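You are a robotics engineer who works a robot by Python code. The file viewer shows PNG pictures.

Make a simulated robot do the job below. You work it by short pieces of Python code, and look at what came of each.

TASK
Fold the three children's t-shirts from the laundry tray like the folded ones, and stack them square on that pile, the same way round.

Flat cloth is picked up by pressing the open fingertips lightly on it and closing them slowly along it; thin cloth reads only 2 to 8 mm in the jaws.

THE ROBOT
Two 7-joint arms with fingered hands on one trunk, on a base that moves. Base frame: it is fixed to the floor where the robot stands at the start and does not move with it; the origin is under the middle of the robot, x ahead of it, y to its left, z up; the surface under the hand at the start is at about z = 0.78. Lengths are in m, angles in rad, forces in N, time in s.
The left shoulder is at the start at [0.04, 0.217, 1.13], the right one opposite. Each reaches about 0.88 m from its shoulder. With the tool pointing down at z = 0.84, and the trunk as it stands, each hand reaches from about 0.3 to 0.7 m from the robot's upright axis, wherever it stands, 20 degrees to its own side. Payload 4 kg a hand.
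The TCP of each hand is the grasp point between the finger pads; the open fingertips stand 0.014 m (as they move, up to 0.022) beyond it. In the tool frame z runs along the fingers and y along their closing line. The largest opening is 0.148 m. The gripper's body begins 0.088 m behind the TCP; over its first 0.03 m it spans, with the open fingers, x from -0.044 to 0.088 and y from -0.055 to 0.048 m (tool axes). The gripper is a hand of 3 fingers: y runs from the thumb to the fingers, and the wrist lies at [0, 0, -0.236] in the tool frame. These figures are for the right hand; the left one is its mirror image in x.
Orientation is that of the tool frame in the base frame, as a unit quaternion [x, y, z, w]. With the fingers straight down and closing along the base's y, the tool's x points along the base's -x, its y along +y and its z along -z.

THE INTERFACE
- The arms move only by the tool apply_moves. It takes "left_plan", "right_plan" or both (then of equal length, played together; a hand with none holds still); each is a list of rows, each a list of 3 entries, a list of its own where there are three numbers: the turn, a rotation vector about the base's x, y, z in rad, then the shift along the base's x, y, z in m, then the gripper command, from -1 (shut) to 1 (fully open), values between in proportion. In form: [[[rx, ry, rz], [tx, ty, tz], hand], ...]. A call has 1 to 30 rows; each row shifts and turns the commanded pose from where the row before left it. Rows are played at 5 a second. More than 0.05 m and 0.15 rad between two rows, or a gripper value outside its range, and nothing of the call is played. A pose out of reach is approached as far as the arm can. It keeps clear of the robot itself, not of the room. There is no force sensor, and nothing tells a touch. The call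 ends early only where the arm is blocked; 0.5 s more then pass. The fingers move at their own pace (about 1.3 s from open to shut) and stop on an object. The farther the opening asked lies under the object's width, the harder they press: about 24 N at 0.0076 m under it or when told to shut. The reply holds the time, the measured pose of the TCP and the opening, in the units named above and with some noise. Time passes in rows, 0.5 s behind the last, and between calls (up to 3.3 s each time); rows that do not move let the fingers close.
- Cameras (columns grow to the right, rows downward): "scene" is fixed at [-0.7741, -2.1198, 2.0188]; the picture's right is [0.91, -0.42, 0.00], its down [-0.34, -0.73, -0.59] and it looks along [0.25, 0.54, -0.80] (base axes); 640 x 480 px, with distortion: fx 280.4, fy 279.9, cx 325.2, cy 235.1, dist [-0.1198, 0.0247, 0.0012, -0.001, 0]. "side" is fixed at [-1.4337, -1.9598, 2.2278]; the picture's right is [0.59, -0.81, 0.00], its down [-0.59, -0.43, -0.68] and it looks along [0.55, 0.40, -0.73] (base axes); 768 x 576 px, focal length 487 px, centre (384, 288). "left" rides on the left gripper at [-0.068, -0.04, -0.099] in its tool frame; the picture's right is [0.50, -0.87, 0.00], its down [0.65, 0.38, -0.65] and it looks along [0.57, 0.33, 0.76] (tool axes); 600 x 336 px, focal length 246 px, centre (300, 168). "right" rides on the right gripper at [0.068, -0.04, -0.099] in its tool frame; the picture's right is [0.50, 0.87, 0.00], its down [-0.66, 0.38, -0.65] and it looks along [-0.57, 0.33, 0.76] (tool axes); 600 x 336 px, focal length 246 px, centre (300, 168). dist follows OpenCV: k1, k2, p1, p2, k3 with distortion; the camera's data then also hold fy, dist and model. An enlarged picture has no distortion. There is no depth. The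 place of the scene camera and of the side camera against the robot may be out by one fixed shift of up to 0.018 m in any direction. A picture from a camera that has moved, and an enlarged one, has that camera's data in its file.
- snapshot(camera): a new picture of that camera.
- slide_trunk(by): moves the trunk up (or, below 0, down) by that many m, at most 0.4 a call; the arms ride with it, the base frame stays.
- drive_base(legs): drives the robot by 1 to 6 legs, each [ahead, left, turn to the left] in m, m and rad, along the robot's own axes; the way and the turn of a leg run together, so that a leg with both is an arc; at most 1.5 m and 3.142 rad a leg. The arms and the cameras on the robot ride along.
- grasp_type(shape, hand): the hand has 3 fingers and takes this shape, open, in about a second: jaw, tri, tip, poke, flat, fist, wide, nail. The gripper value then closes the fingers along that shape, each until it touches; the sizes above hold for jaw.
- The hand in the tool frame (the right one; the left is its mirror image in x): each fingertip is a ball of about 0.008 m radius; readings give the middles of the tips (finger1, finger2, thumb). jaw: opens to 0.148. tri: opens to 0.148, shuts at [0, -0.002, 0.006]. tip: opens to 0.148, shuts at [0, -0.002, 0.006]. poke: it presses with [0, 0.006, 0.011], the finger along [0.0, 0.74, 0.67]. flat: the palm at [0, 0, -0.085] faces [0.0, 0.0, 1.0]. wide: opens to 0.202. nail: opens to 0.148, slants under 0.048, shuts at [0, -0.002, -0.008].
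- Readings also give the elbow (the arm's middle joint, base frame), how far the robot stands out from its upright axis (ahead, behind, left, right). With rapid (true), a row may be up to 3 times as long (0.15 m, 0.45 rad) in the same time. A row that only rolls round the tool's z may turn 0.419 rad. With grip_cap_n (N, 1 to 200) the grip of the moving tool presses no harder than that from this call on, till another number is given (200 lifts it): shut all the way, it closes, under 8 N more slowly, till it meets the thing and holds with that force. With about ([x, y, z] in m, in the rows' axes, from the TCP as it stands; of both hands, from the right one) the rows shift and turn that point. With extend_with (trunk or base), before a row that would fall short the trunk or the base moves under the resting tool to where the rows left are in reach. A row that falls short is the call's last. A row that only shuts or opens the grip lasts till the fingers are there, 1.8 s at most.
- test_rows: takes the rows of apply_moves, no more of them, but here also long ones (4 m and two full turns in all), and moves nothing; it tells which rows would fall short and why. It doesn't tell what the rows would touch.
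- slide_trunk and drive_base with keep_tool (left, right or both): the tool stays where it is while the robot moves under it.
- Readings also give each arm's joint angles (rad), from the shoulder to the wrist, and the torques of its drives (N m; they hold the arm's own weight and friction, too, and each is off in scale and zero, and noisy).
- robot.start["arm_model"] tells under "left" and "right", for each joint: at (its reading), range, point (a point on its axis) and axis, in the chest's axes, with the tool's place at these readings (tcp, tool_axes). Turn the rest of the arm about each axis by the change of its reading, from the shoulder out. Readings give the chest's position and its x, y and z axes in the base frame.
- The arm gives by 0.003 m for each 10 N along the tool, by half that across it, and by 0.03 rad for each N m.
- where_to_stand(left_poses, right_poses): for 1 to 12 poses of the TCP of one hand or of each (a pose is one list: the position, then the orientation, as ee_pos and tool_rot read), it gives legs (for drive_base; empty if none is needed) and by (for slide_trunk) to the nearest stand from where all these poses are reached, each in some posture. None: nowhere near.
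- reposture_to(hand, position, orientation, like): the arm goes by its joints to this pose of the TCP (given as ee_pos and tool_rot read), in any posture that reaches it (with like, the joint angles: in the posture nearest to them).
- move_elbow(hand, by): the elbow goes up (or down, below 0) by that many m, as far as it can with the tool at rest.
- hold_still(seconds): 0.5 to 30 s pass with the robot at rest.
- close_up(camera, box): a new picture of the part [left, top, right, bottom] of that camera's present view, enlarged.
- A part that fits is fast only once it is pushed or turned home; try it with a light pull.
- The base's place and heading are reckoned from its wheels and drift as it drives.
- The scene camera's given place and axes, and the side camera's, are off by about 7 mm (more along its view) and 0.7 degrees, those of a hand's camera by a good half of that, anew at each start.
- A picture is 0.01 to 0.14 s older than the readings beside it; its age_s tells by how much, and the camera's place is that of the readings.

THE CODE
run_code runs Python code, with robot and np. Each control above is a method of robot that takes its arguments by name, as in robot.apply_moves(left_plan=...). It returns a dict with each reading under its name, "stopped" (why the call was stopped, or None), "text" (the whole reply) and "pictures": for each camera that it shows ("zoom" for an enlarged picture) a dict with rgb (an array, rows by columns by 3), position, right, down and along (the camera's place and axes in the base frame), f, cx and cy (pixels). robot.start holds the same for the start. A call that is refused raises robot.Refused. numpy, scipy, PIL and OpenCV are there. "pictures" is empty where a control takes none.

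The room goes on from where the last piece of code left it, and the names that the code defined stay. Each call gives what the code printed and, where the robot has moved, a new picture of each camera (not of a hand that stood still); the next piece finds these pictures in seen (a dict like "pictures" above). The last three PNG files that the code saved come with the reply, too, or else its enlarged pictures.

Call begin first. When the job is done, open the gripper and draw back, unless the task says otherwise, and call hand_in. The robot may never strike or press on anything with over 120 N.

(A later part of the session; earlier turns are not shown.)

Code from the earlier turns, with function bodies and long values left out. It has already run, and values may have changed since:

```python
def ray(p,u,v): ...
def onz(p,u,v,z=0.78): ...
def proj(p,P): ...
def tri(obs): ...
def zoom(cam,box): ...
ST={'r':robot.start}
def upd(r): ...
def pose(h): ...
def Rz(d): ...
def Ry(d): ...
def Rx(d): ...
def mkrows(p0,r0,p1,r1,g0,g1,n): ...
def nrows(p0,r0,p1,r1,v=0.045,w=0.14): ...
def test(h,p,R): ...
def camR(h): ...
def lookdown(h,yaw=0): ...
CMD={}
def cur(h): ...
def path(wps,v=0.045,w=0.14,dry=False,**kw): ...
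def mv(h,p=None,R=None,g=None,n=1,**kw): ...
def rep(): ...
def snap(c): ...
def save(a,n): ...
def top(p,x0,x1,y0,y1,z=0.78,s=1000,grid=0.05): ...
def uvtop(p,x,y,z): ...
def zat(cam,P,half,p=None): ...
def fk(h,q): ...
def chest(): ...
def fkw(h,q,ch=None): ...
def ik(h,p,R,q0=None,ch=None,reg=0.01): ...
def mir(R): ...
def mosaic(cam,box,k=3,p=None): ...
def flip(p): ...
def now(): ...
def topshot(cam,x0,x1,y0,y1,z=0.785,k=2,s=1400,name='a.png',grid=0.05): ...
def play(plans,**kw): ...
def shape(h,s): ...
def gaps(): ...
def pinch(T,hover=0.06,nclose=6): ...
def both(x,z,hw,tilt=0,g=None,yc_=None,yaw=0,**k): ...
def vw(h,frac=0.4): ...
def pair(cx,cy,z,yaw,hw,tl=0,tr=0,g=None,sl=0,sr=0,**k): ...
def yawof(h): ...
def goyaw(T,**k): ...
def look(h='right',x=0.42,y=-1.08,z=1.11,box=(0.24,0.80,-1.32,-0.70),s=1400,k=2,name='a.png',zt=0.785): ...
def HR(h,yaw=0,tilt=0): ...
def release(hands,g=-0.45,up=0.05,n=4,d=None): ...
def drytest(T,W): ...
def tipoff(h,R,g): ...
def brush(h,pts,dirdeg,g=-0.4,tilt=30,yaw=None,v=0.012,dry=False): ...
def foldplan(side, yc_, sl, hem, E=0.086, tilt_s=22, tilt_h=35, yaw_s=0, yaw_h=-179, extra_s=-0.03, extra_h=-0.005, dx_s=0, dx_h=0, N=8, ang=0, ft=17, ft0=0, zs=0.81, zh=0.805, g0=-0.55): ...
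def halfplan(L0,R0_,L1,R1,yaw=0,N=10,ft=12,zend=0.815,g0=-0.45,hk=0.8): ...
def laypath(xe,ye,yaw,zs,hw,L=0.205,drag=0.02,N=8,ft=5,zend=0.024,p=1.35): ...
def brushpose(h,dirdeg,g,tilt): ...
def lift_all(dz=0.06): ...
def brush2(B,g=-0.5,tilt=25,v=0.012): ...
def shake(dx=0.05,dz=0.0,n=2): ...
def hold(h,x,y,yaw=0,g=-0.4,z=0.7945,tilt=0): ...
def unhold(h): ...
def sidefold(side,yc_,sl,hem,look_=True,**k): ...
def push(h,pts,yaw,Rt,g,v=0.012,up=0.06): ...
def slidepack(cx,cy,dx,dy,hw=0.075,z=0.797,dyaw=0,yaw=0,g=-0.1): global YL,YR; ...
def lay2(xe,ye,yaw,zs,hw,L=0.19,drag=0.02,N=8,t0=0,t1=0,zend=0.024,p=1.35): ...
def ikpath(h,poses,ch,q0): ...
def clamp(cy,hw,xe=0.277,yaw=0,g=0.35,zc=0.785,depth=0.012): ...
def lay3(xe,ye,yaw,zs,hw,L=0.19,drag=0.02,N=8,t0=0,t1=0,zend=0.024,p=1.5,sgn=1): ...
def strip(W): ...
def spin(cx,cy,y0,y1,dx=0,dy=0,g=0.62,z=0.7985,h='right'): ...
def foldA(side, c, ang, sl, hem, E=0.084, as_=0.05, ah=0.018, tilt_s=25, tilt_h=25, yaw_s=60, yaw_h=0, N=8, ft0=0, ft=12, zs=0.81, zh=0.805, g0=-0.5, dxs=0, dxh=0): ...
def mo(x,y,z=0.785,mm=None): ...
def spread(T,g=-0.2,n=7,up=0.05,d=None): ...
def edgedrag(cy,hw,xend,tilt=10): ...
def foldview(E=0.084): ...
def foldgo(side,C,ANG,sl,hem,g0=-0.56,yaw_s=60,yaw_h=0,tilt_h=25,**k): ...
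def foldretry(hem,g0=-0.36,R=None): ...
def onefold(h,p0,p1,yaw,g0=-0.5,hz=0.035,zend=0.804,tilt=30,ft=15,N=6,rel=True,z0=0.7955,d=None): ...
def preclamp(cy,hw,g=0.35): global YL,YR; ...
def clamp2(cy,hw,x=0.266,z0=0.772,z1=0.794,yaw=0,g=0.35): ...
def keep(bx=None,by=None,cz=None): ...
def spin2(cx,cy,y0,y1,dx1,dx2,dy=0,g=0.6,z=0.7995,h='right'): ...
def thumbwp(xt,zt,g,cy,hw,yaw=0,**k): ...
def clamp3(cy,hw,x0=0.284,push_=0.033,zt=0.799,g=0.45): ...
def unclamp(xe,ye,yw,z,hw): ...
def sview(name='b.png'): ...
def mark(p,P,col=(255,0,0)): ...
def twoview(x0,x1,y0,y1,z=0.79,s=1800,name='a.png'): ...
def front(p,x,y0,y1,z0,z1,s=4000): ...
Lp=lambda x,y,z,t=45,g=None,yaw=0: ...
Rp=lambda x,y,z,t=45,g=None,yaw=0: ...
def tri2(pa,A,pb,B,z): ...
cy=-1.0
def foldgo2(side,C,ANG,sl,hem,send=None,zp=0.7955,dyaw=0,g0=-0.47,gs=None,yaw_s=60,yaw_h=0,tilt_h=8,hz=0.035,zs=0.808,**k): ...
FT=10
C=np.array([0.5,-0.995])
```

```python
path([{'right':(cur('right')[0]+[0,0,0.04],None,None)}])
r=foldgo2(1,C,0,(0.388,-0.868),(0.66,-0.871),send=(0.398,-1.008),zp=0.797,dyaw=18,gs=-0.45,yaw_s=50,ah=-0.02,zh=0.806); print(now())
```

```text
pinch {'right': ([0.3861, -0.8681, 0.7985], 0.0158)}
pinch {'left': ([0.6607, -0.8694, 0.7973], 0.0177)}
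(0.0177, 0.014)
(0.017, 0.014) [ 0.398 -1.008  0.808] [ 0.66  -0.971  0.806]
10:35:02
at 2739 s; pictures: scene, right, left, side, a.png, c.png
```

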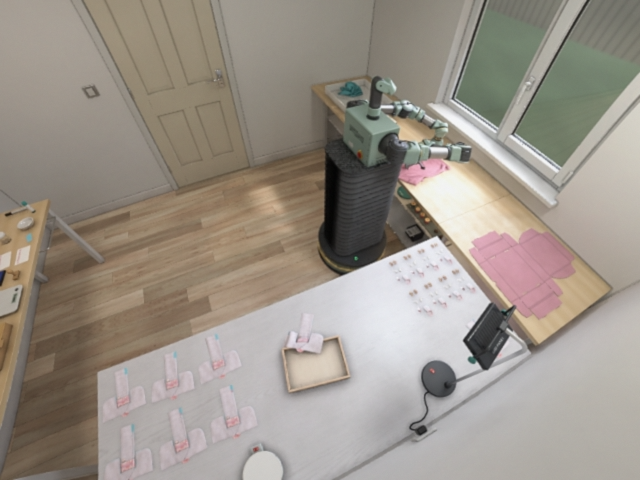

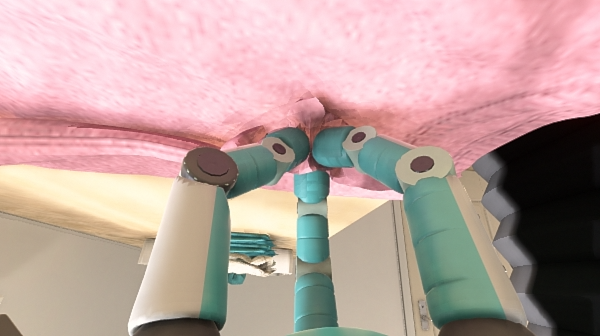

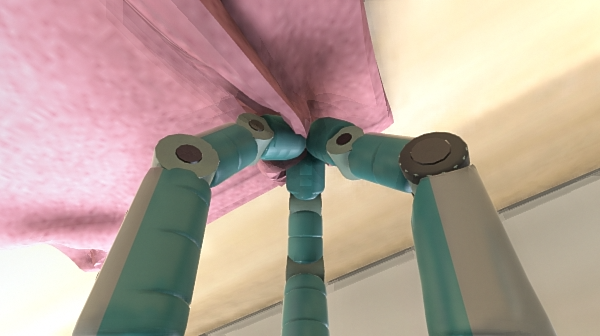

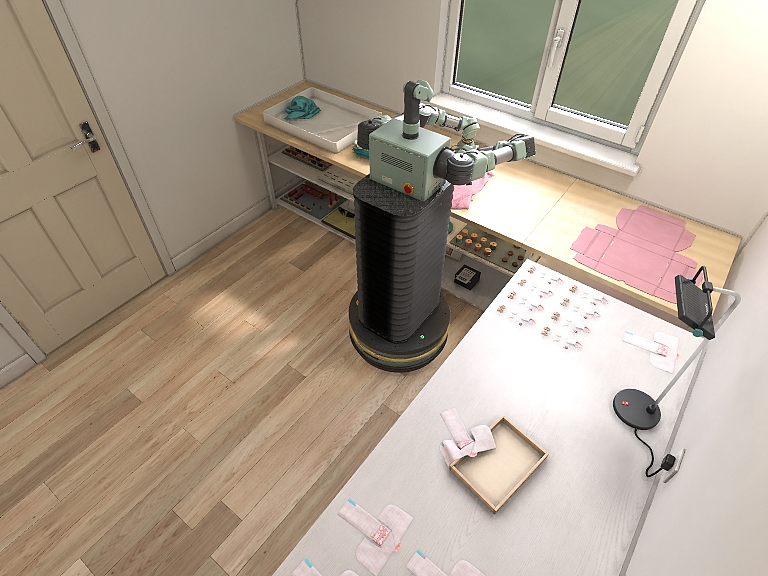

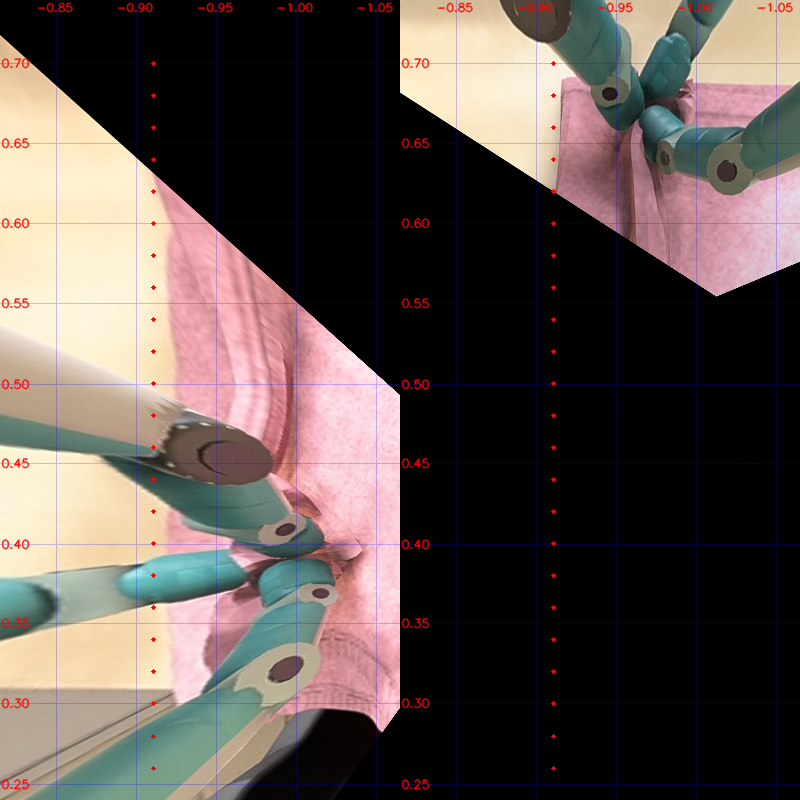

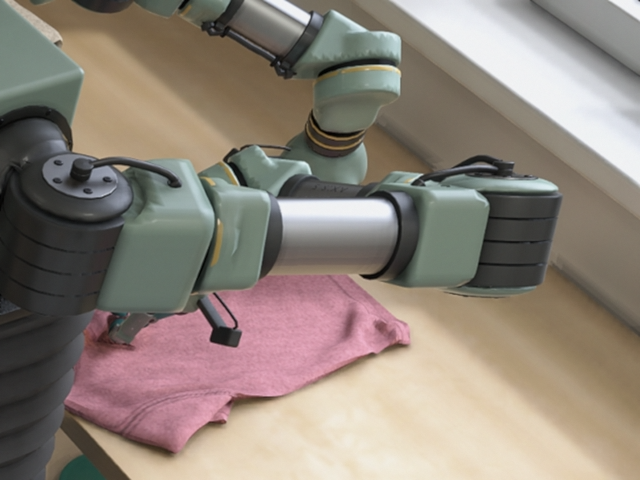

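```python
def relfold(gs=-0.45,gh=-0.5):
    hs,hh,s=F['hs'],F['hh'],F['side']; ps,ph=cur(hs)[0],cur(hh)[0]
    path([{hs:(None,None,gs),hh:(None,None,gh),'n':4},{hs:(ps+[0,-s*0.02,0.035],None,None),hh:(ph+[0,-s*0.012,0.035],None,None),'v':0.02},
          {hs:(ps+[0.01,-s*0.05,0.14],None,None),hh:(ph+[-0.05,s*0.04,0.14],None,None)}])
relfold()
m=look(x=0.42,y=-1.10,box=(0.24,0.74,-1.28,-0.82),s=2000); print(now())
```

```text
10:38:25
at 2751 s; pictures: scene, right, left, side, a.png
```

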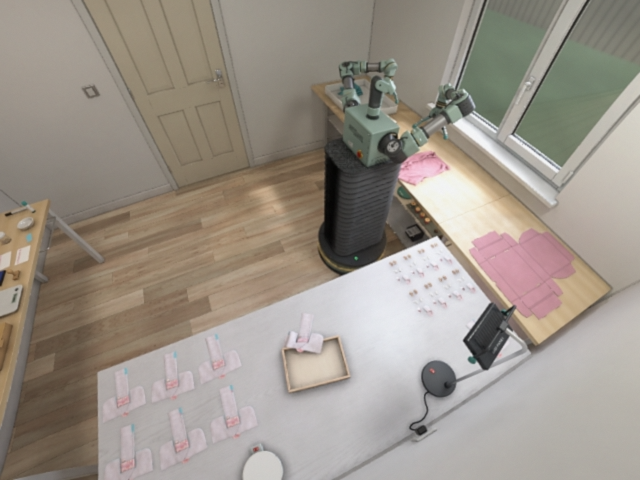

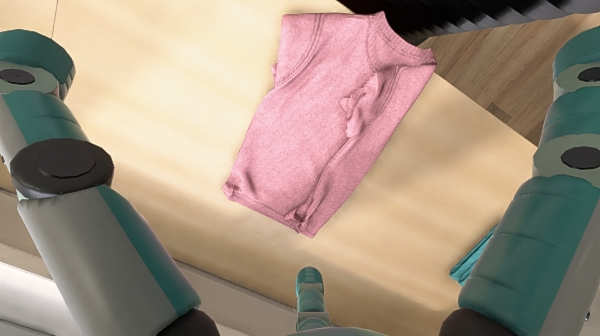

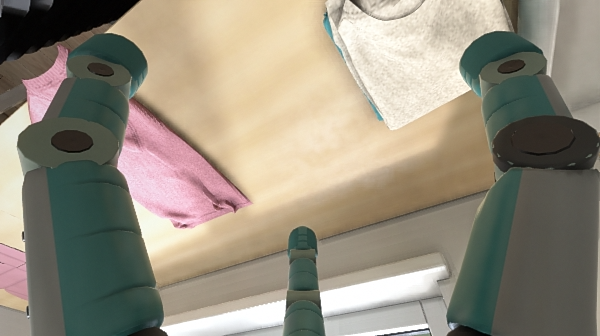

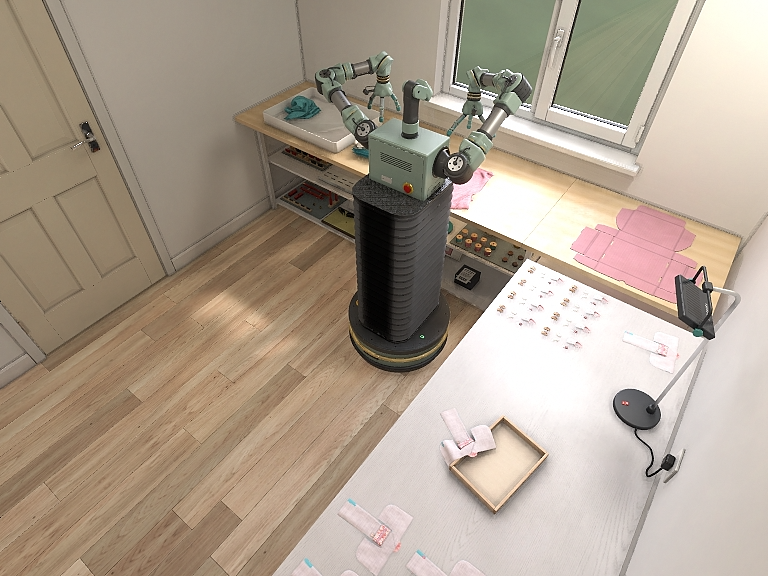

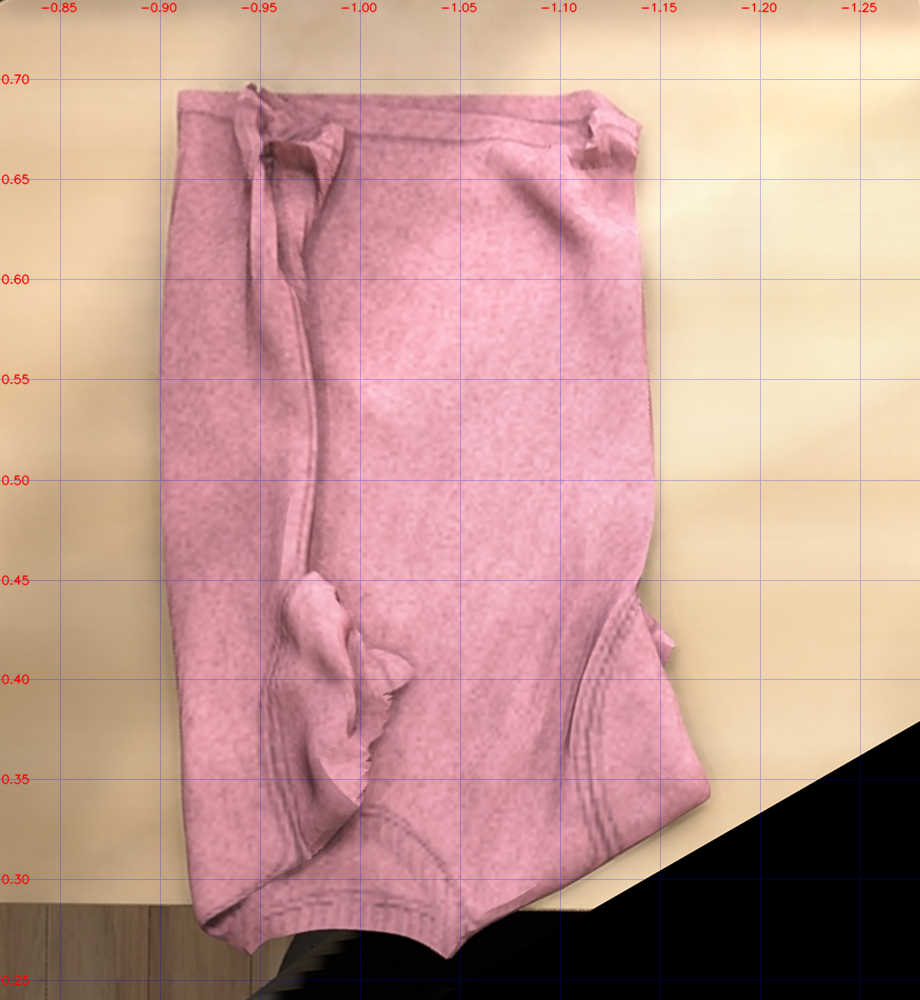

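```python
bx,by,bh=ST['r']['robot x, y, heading']
upd(robot.drive_base(legs=[[0.006-bx,-1.07-by,-bh]])); CMD.clear(); print(ST['r']['robot x, y, heading'])
r=foldgo2(-1,C,0,(0.368,-1.142),(0.657,-1.119),zp=0.796,gs=-0.47,yaw_s=60,as_=0.0,ah=-0.018,zh=0.806,zs=0.812)
if r: z=sview()
print(now())
```

```text
[0.008, -1.0757, 0.0]
right hand would fall short: row 5, 12, 13 (row 5: the arm is stretched; short by 0.01 m and 0.0 rad; no clear posture reaches the last pose from here; it does with the base 0.1 m ahead and 0.0 to the left; it does with the tool turned by [0.367, -0.367, 0.122] rad about the base axes; with extend_with the robot looks for a place from which the rows are in reach)
left fingertips at the last pose, as now bent (base frame): [[0.344, -1.006, 0.8], [0.368, -1.043, 0.818], [0.392, -1.005, 0.8]]
right fingertips at the last pose, as now bent (base frame): [[0.634, -1.008, 0.795], [0.681, -1.007, 0.803], [0.657, -1.049, 0.805]]
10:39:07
at 2758 s; pictures: scene, right, left, side
```

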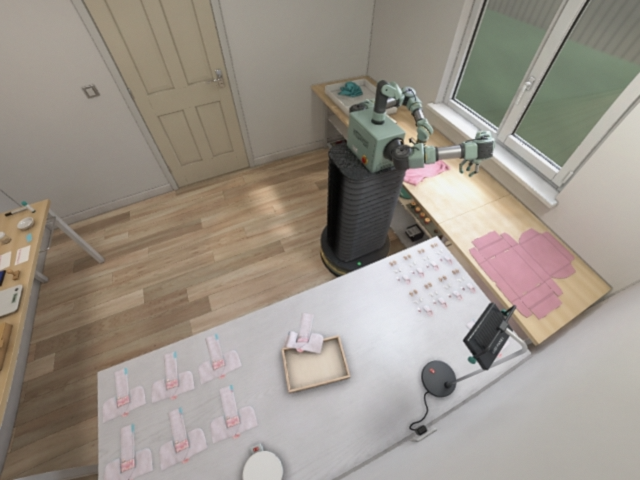

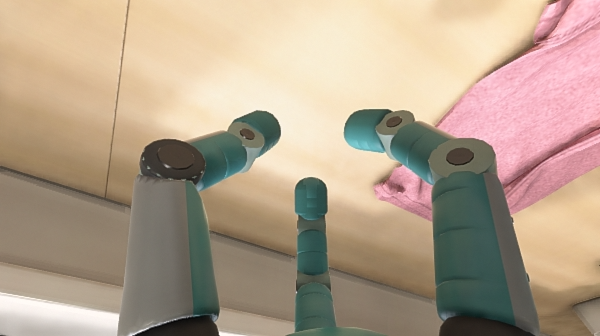

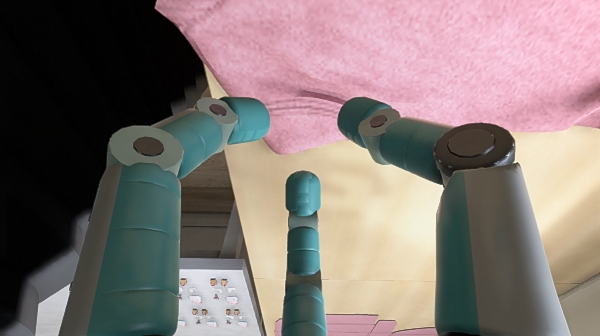

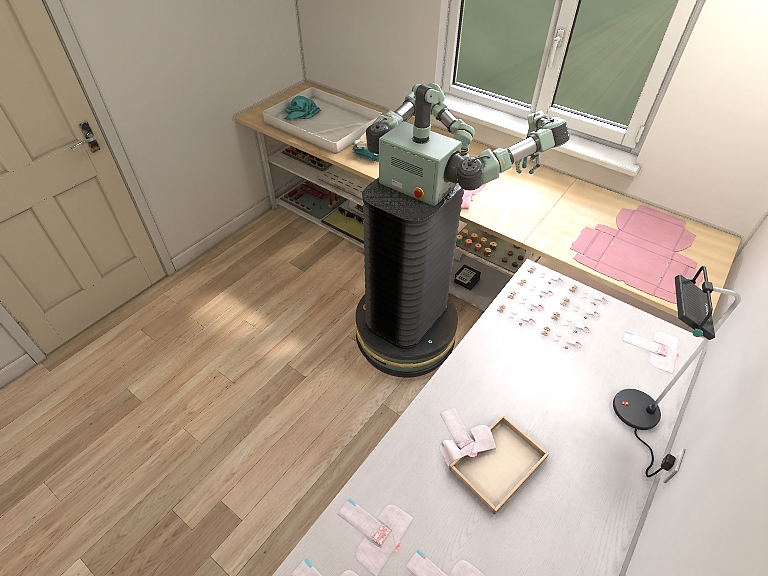

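```python
bx,by,bh=ST['r']['robot x, y, heading']
upd(robot.drive_base(legs=[[0.008-bx,-1.005-by,-bh]])); CMD.clear(); print(ST['r']['robot x, y, heading'])
r=foldgo2(-1,C,0,(0.368,-1.142),(0.657,-1.119),zp=0.796,gs=-0.47,yaw_s=60,as_=0.0,ah=-0.018,zh=0.806,zs=0.812)
if r: z=sview()
print(now())
```

```text
[0.0075, -1.0044, -0.004]
pinch {'left': ([0.3689, -1.1412, 0.798], 0.0199)}
pinch {'right': ([0.6567, -1.1176, 0.7946], 0.0189)}
(0.0195, 0.0187)
(0.0195, 0.0187) [ 0.368 -1.016  0.812] [ 0.657 -1.021  0.806]
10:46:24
at 2781 s; pictures: scene, right, left, side, a.png, c.png, b.png
```

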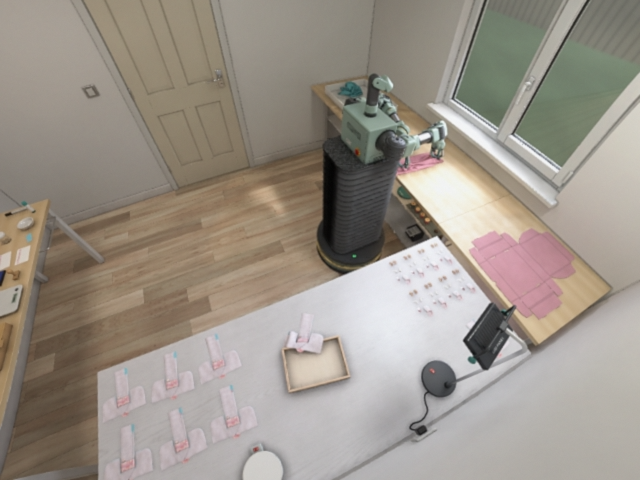

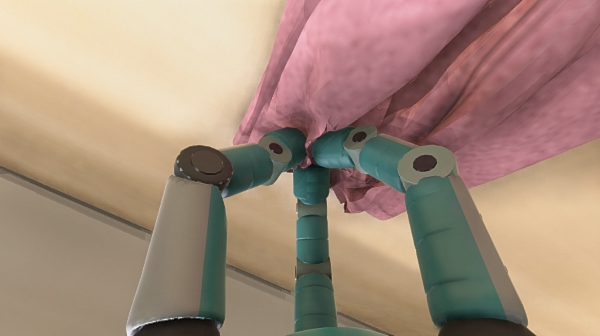

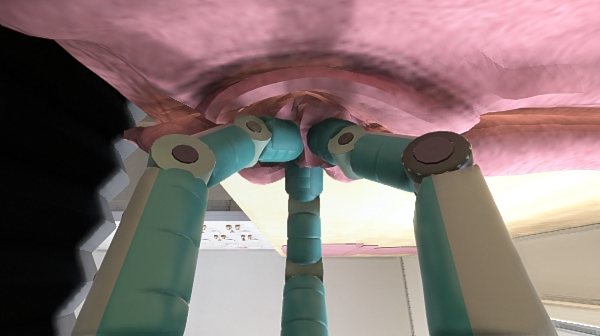

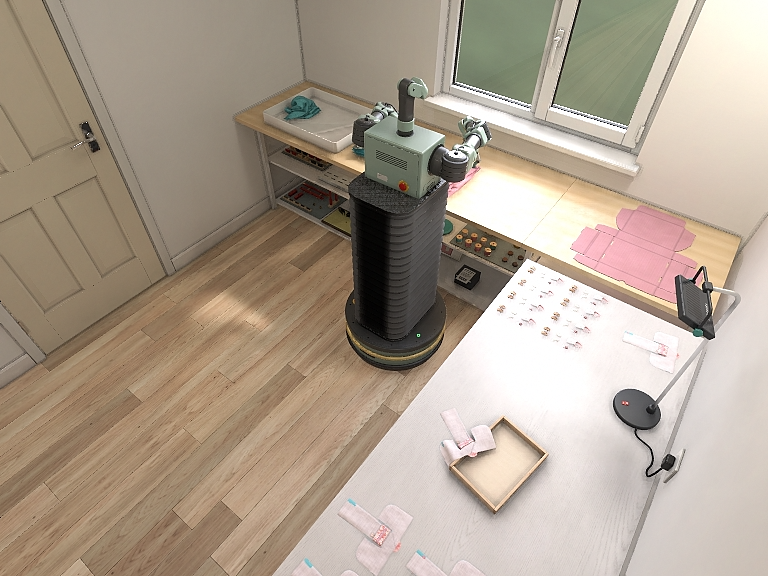

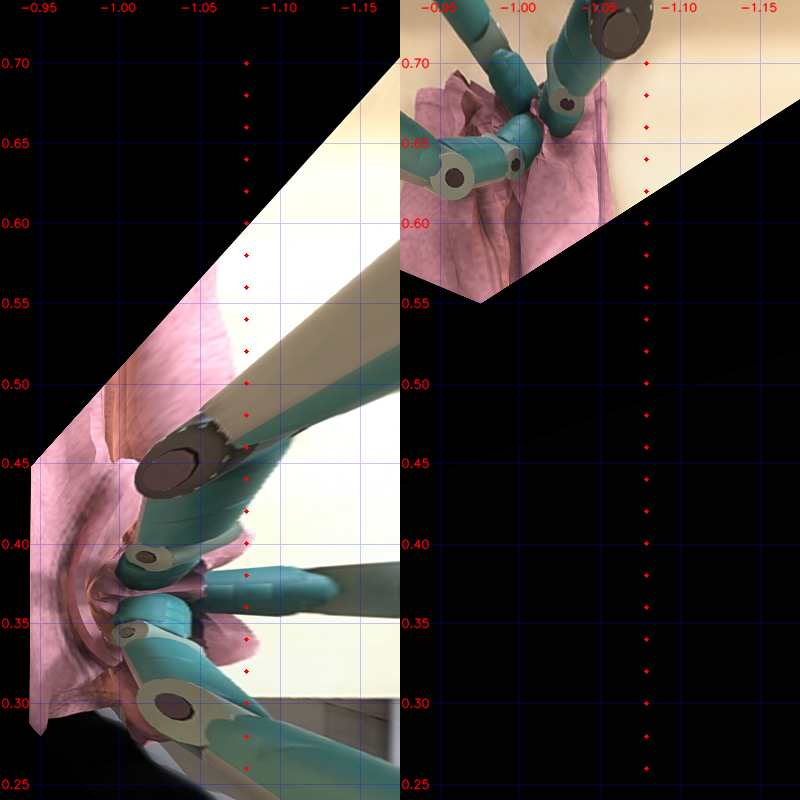

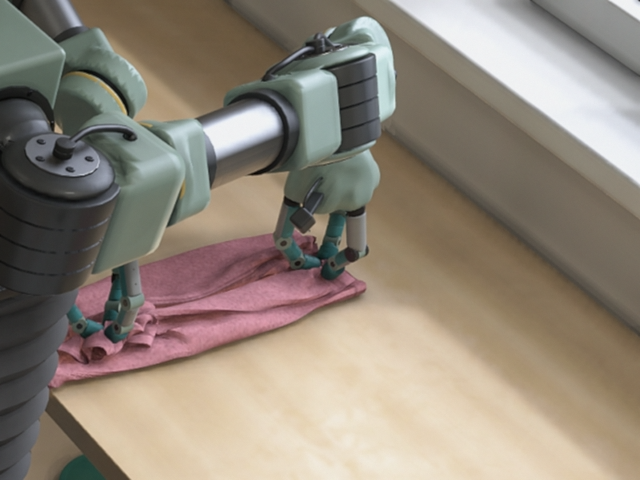

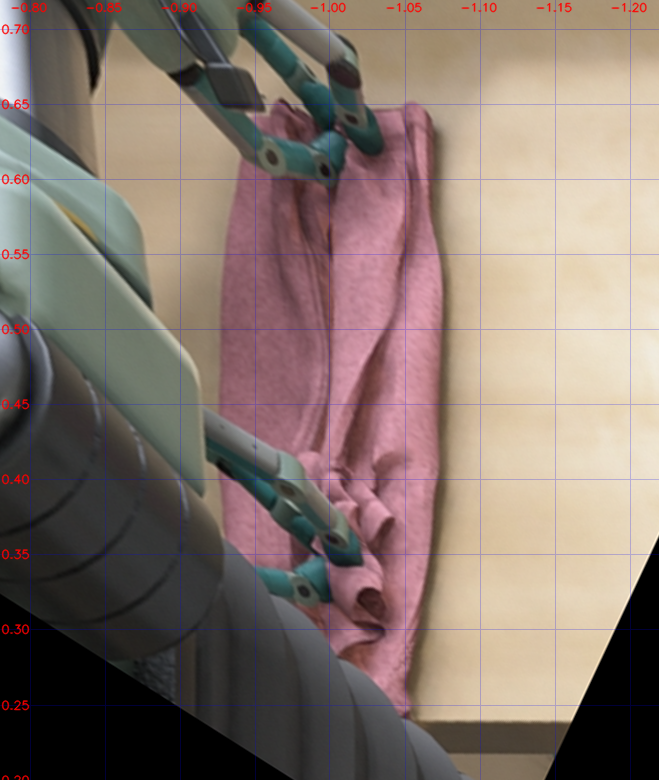

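```python
yc=-0.995; RS0=HR('left',-60); RH0=HR('right',0,4)
W=[{'left':([0.368,yc-0.055,0.85],Rx(-15)*RS0,None),'right':([0.657,yc-0.06,0.835],RH0,None),'v':0.025},
   {'left':([0.368,yc-0.128,0.852],Rx(-12)*RS0,None),'right':([0.657,yc-0.122,0.815],RH0,None),'v':0.025},
   {'left':([0.368,yc-0.108,0.806],Rx(-12)*RS0,None),'right':([0.657,yc-0.122,0.80],RH0,None),'v':0.02},
   {'left':(None,None,-0.3),'right':(None,None,-0.3),'n':4},
   {'left':([0.368,yc-0.10,0.85],None,None),'right':([0.65,yc-0.122,0.85],None,None),'v':0.025},
   {'left':([0.40,yc+0.0,0.96],None,None),'right':([0.60,yc-0.18,0.96],None,None)}]
t=path(W,dry=True); print(t[:200])
if 'short' not in t:
    path(W); m=look(x=0.42,y=-1.14,box=(0.24,0.74,-1.30,-0.84),s=2000); print(now())
```

```text
every row is in reach
left fingertips at the last pose, as now bent (base frame): [[0.392, -0.988, 0.958], [0.4, -1.002, 0.96], [0.409, -0.988, 0.956]]
right fingertips at the last pose, as now bent (
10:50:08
at 2792 s; pictures: scene, right, left, side, a.png
```

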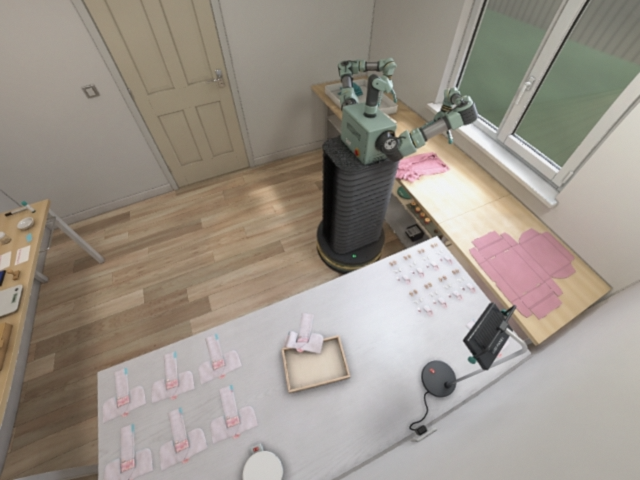

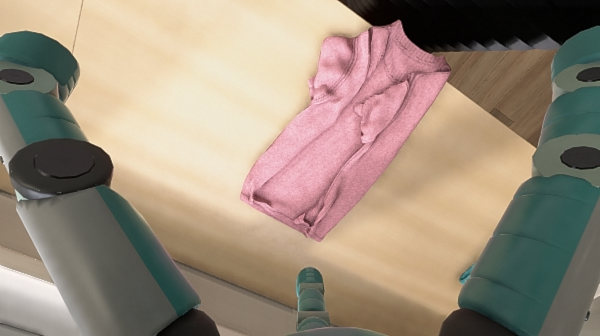

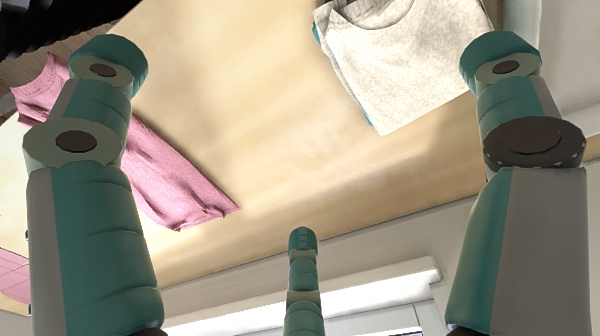

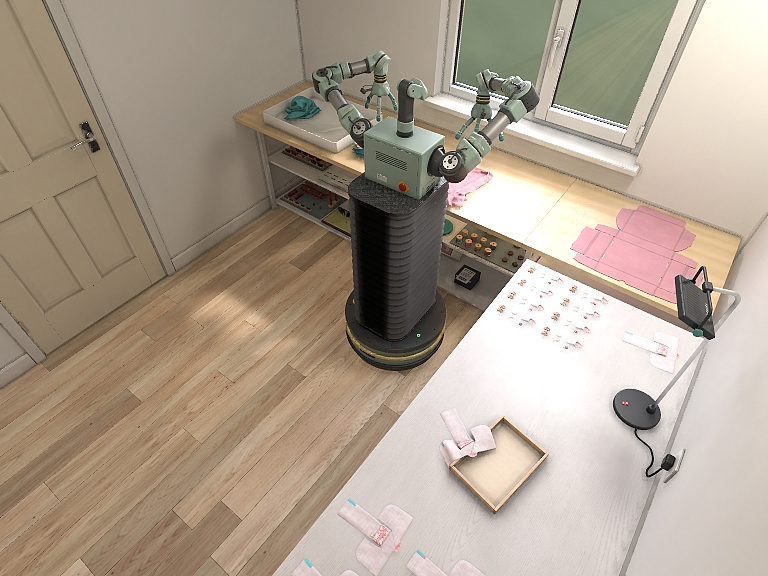

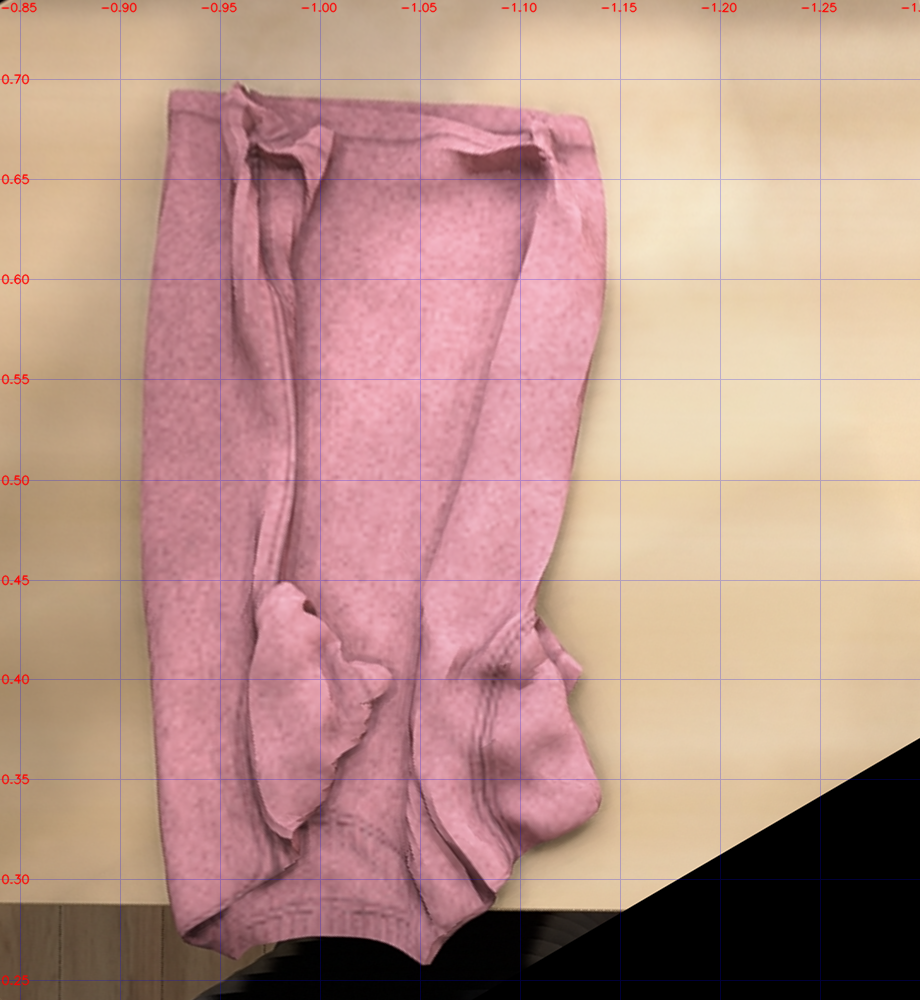

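```python
shape('right','jaw')
goyaw({'left':([0.40,-0.985,0.88],0,Rx(-30),-1),'right':([0.402,-1.136,0.88],0,Rx(8),-1)})
path([{'left':([0.405,-0.995,0.815],None,None),'right':([0.402,-1.134,0.81],None,None),'v':0.03},{'left':([0.405,-0.997,0.80],None,None),'right':([0.402,-1.134,0.7935],None,None),'n':2},
      {'right':([0.392,-1.19,0.7935],None,None),'v':0.014},{'right':([0.385,-1.235,0.7935],None,None),'v':0.014},
      {'left':([0.405,-0.97,0.87],None,None),'right':([0.385,-1.24,0.87],None,None),'v':0.035},{'left':([0.42,-0.85,0.97],None,None),'right':([0.40,-1.22,0.97],None,None)}])
m=look(x=0.42,y=-1.14,box=(0.24,0.74,-1.30,-0.84),s=2000); print(now())
```

```text
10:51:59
at 2806 s; pictures: scene, side, a.png
```

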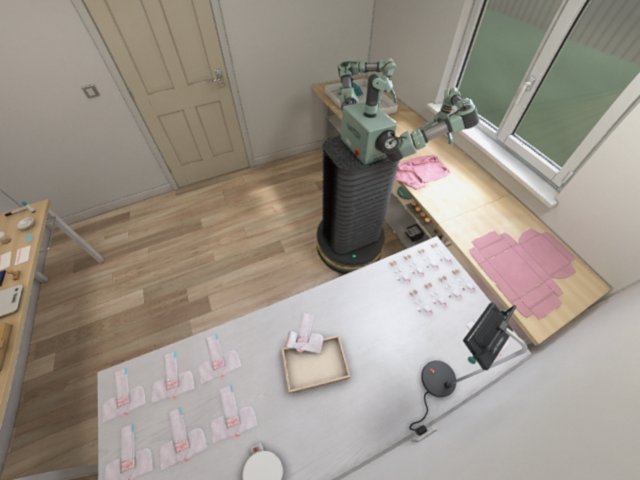

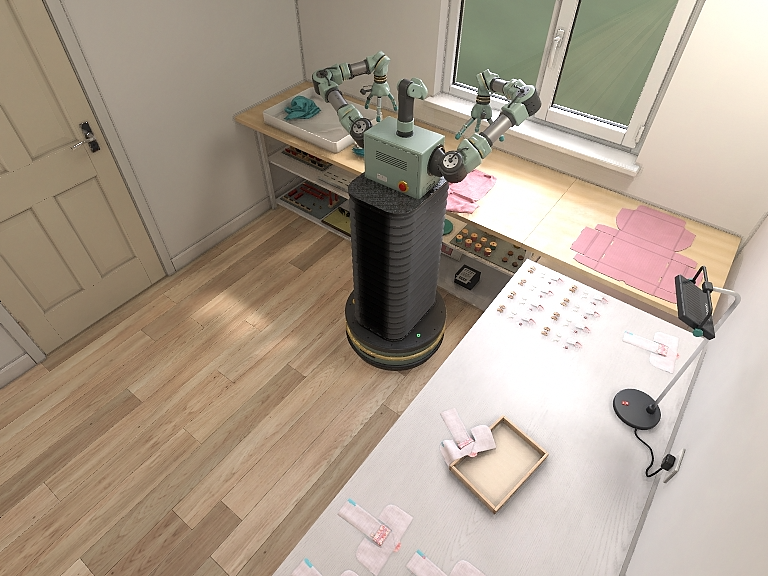

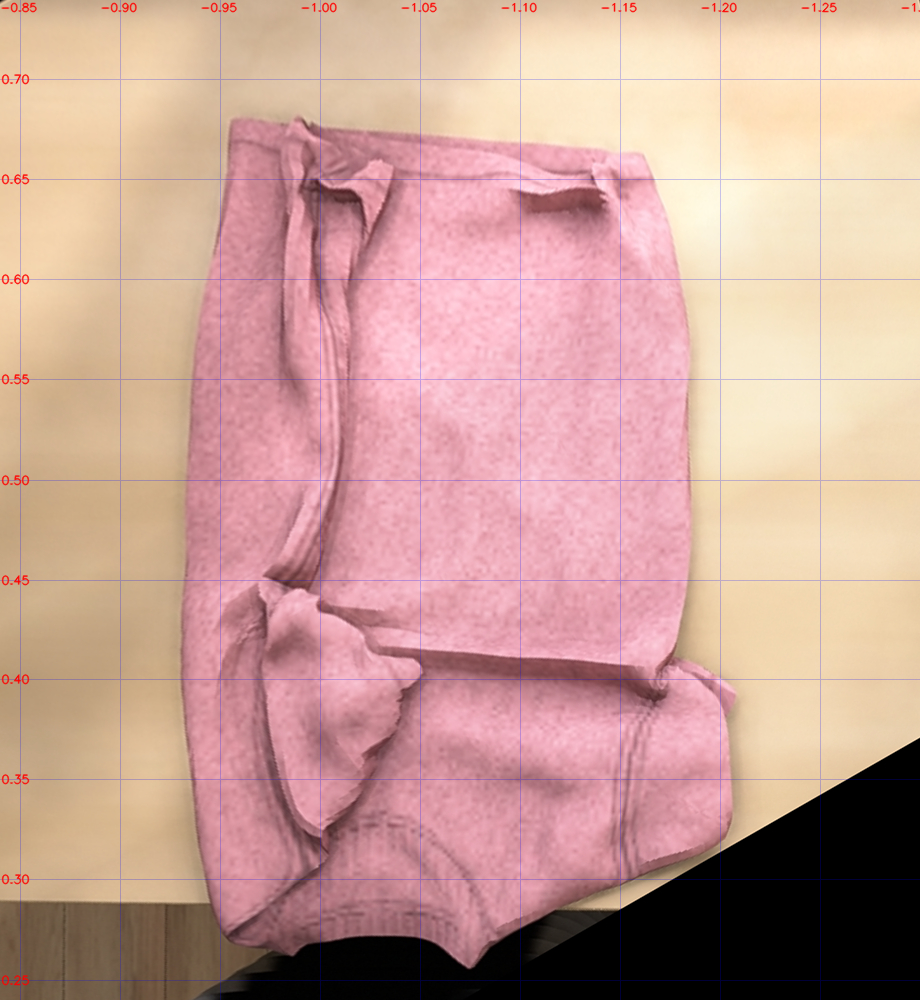

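```python
shape('right','jaw')
goyaw({'left':([0.355,-1.09,0.88],-60,Ry(-4),-0.3),'right':([0.58,-1.075,0.88],30,None,0.6)})
path([{'left':([0.355,-1.09,0.815],None,None),'right':([0.58,-1.075,0.815],None,None),'v':0.03},{'left':([0.355,-1.09,0.7955],None,None),'right':([0.58,-1.075,0.796],None,None),'n':2},
      {'right':([0.603,-1.072,0.796],HR('right',33),None),'v':0.008},
      {'left':([0.355,-1.08,0.87],None,None),'right':([0.60,-1.075,0.87],None,None),'v':0.035},{'left':([0.42,-0.90,0.97],None,None),'right':([0.56,-1.18,0.97],None,None)}])
m=look(x=0.42,y=-1.14,box=(0.24,0.74,-1.30,-0.84),s=2000); print(now())
```

```text
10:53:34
at 2817 s; pictures: scene, side, a.png
```

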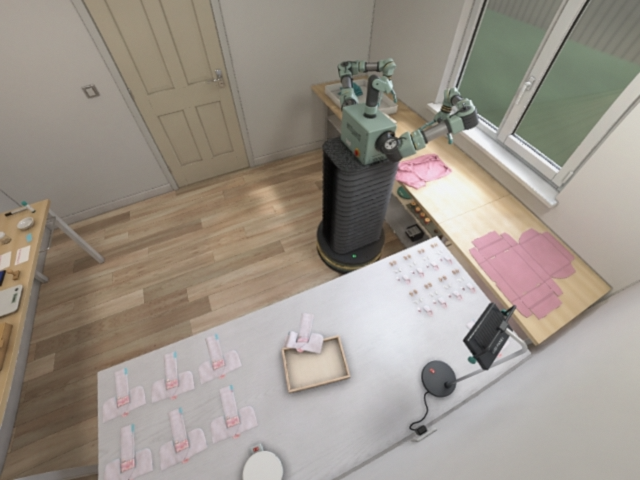

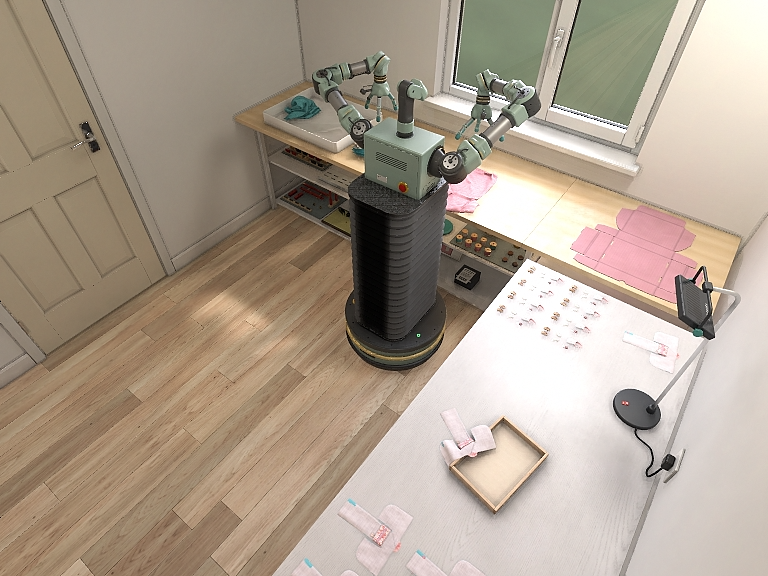

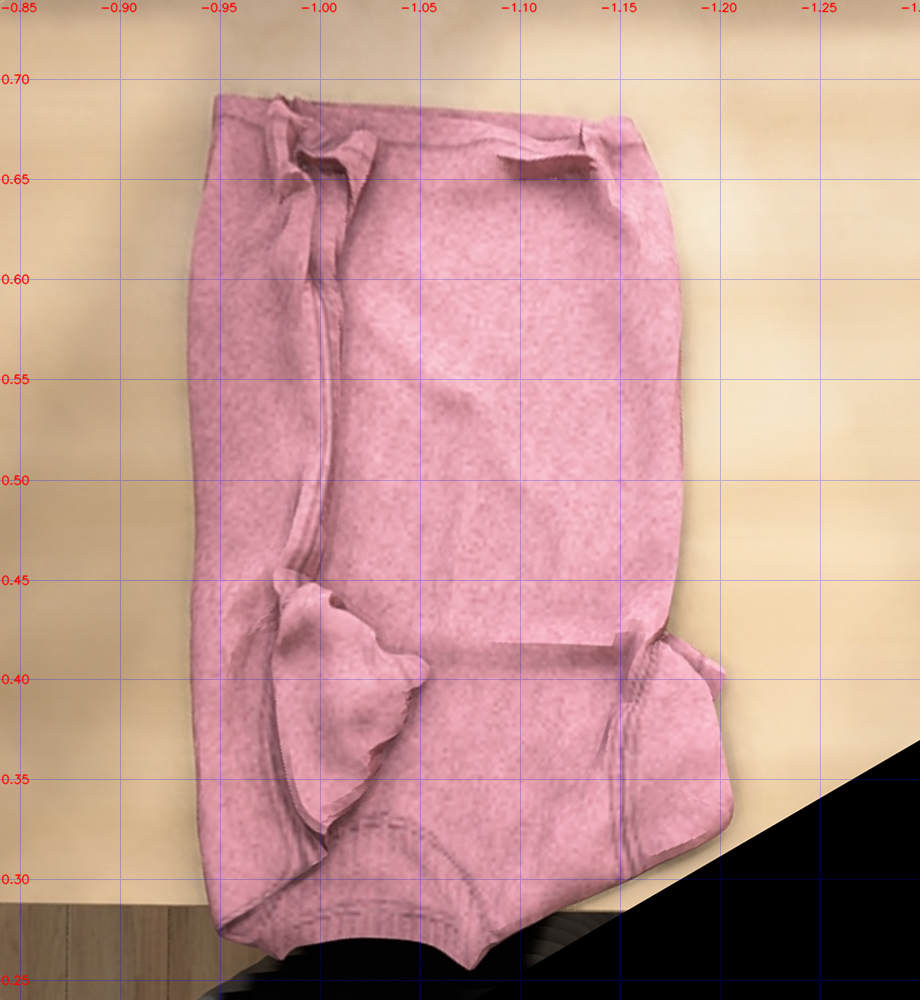

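```python
bx,by,bh=ST['r']['robot x, y, heading']
upd(robot.drive_base(legs=[[0.008-bx,-1.04-by,-bh]])); CMD.clear(); print(ST['r']['robot x, y, heading'])
C=np.array([0.5,-1.030])
r=foldgo2(-1,C,0,(0.358,-1.188),(0.648,-1.153),zp=0.796,gs=-0.54,g0=-0.5,yaw_s=60,as_=0.04,ah=0.012,zh=0.808,zs=0.816,dxh=0.004)
if r: z=sview()
print(now())
```

```text
[0.0075, -1.0383, 0.005]
pinch {'left': ([0.3591, -1.189, 0.7972], 0.019)}
pinch {'right': ([0.6515, -1.1518, 0.7957], 0.0193)}
(0.0177, 0.0185)
(0.0177, 0.0184) [ 0.358 -1.08   0.816] [ 0.652 -1.087  0.808]
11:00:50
at 2845 s; pictures: scene, right, left, side, a.png, c.png, b.png
```

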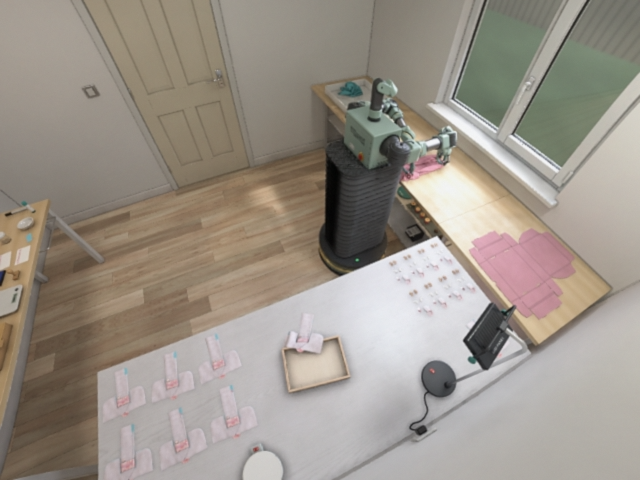

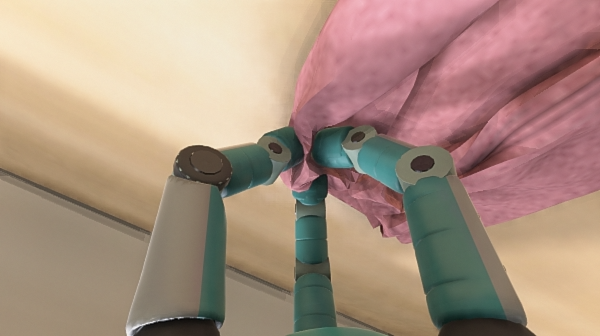

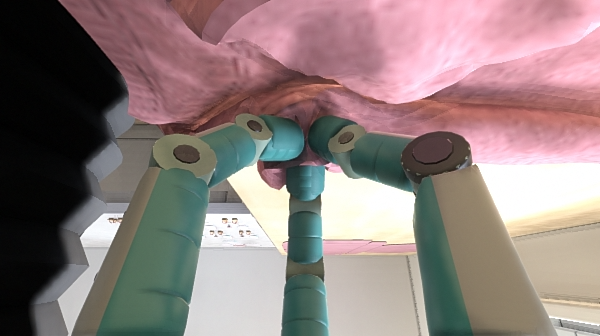

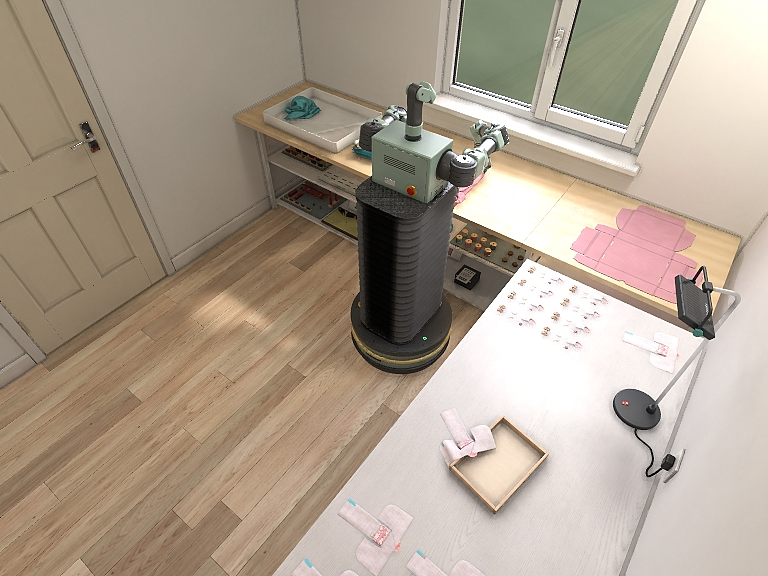

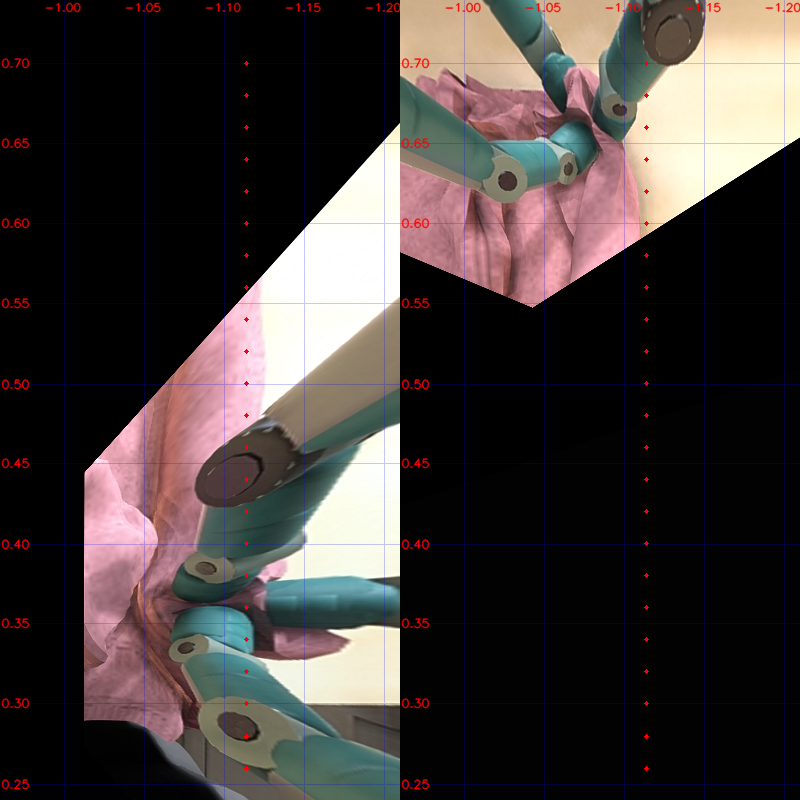

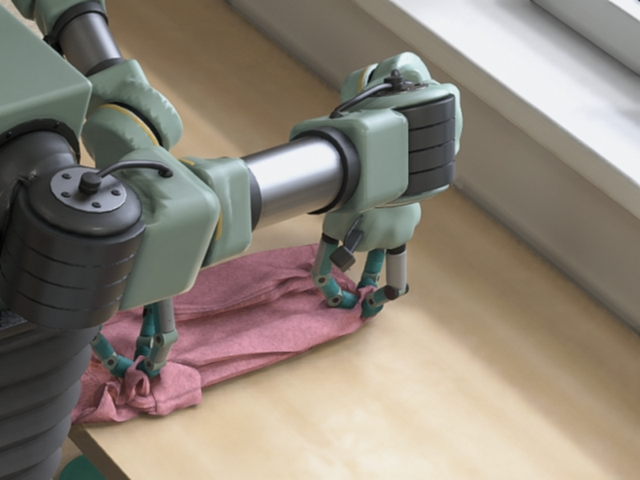

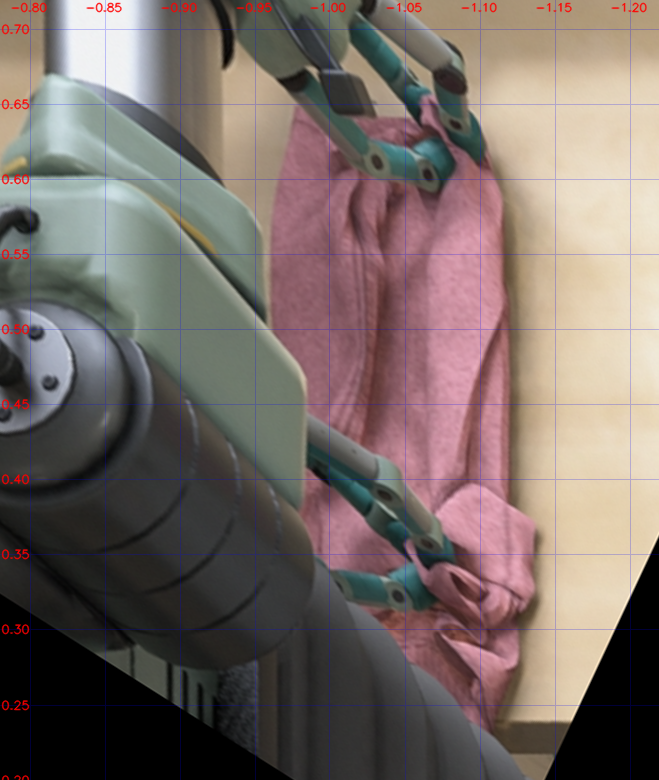

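```python
ps=cur('left')[0]
W=[{'left':(ps+[0,-0.004,-0.006],Rx(-12)*RS0,None),'right':([0.65,-1.13,0.815],RH0,None),'v':0.025},
   {'left':(None,None,-0.35),'right':([0.65,-1.158,0.80],RH0,None),'n':3},
   {'left':(ps+[0,0,0.04],None,None),'right':(None,None,-0.25),'n':4},
   {'left':([0.40,-1.0,0.96],None,None),'right':([0.645,-1.16,0.85],None,None),'v':0.04},{'right':([0.58,-1.2,0.96],None,None)}]
t=path(W,dry=True); print(t[:200])
if 'short' not in t:
    path(W); m=look(x=0.42,y=-1.14,box=(0.24,0.74,-1.30,-0.84),s=2000); print(now())
```

```text
every row is in reach
left fingertips at the last pose, as now bent (base frame): [[0.393, -0.995, 0.957], [0.402, -1.008, 0.96], [0.41, -0.995, 0.956]]
right fingertips at the last pose, as now bent 
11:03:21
at 2857 s; pictures: scene, right, left, side, a.png
```

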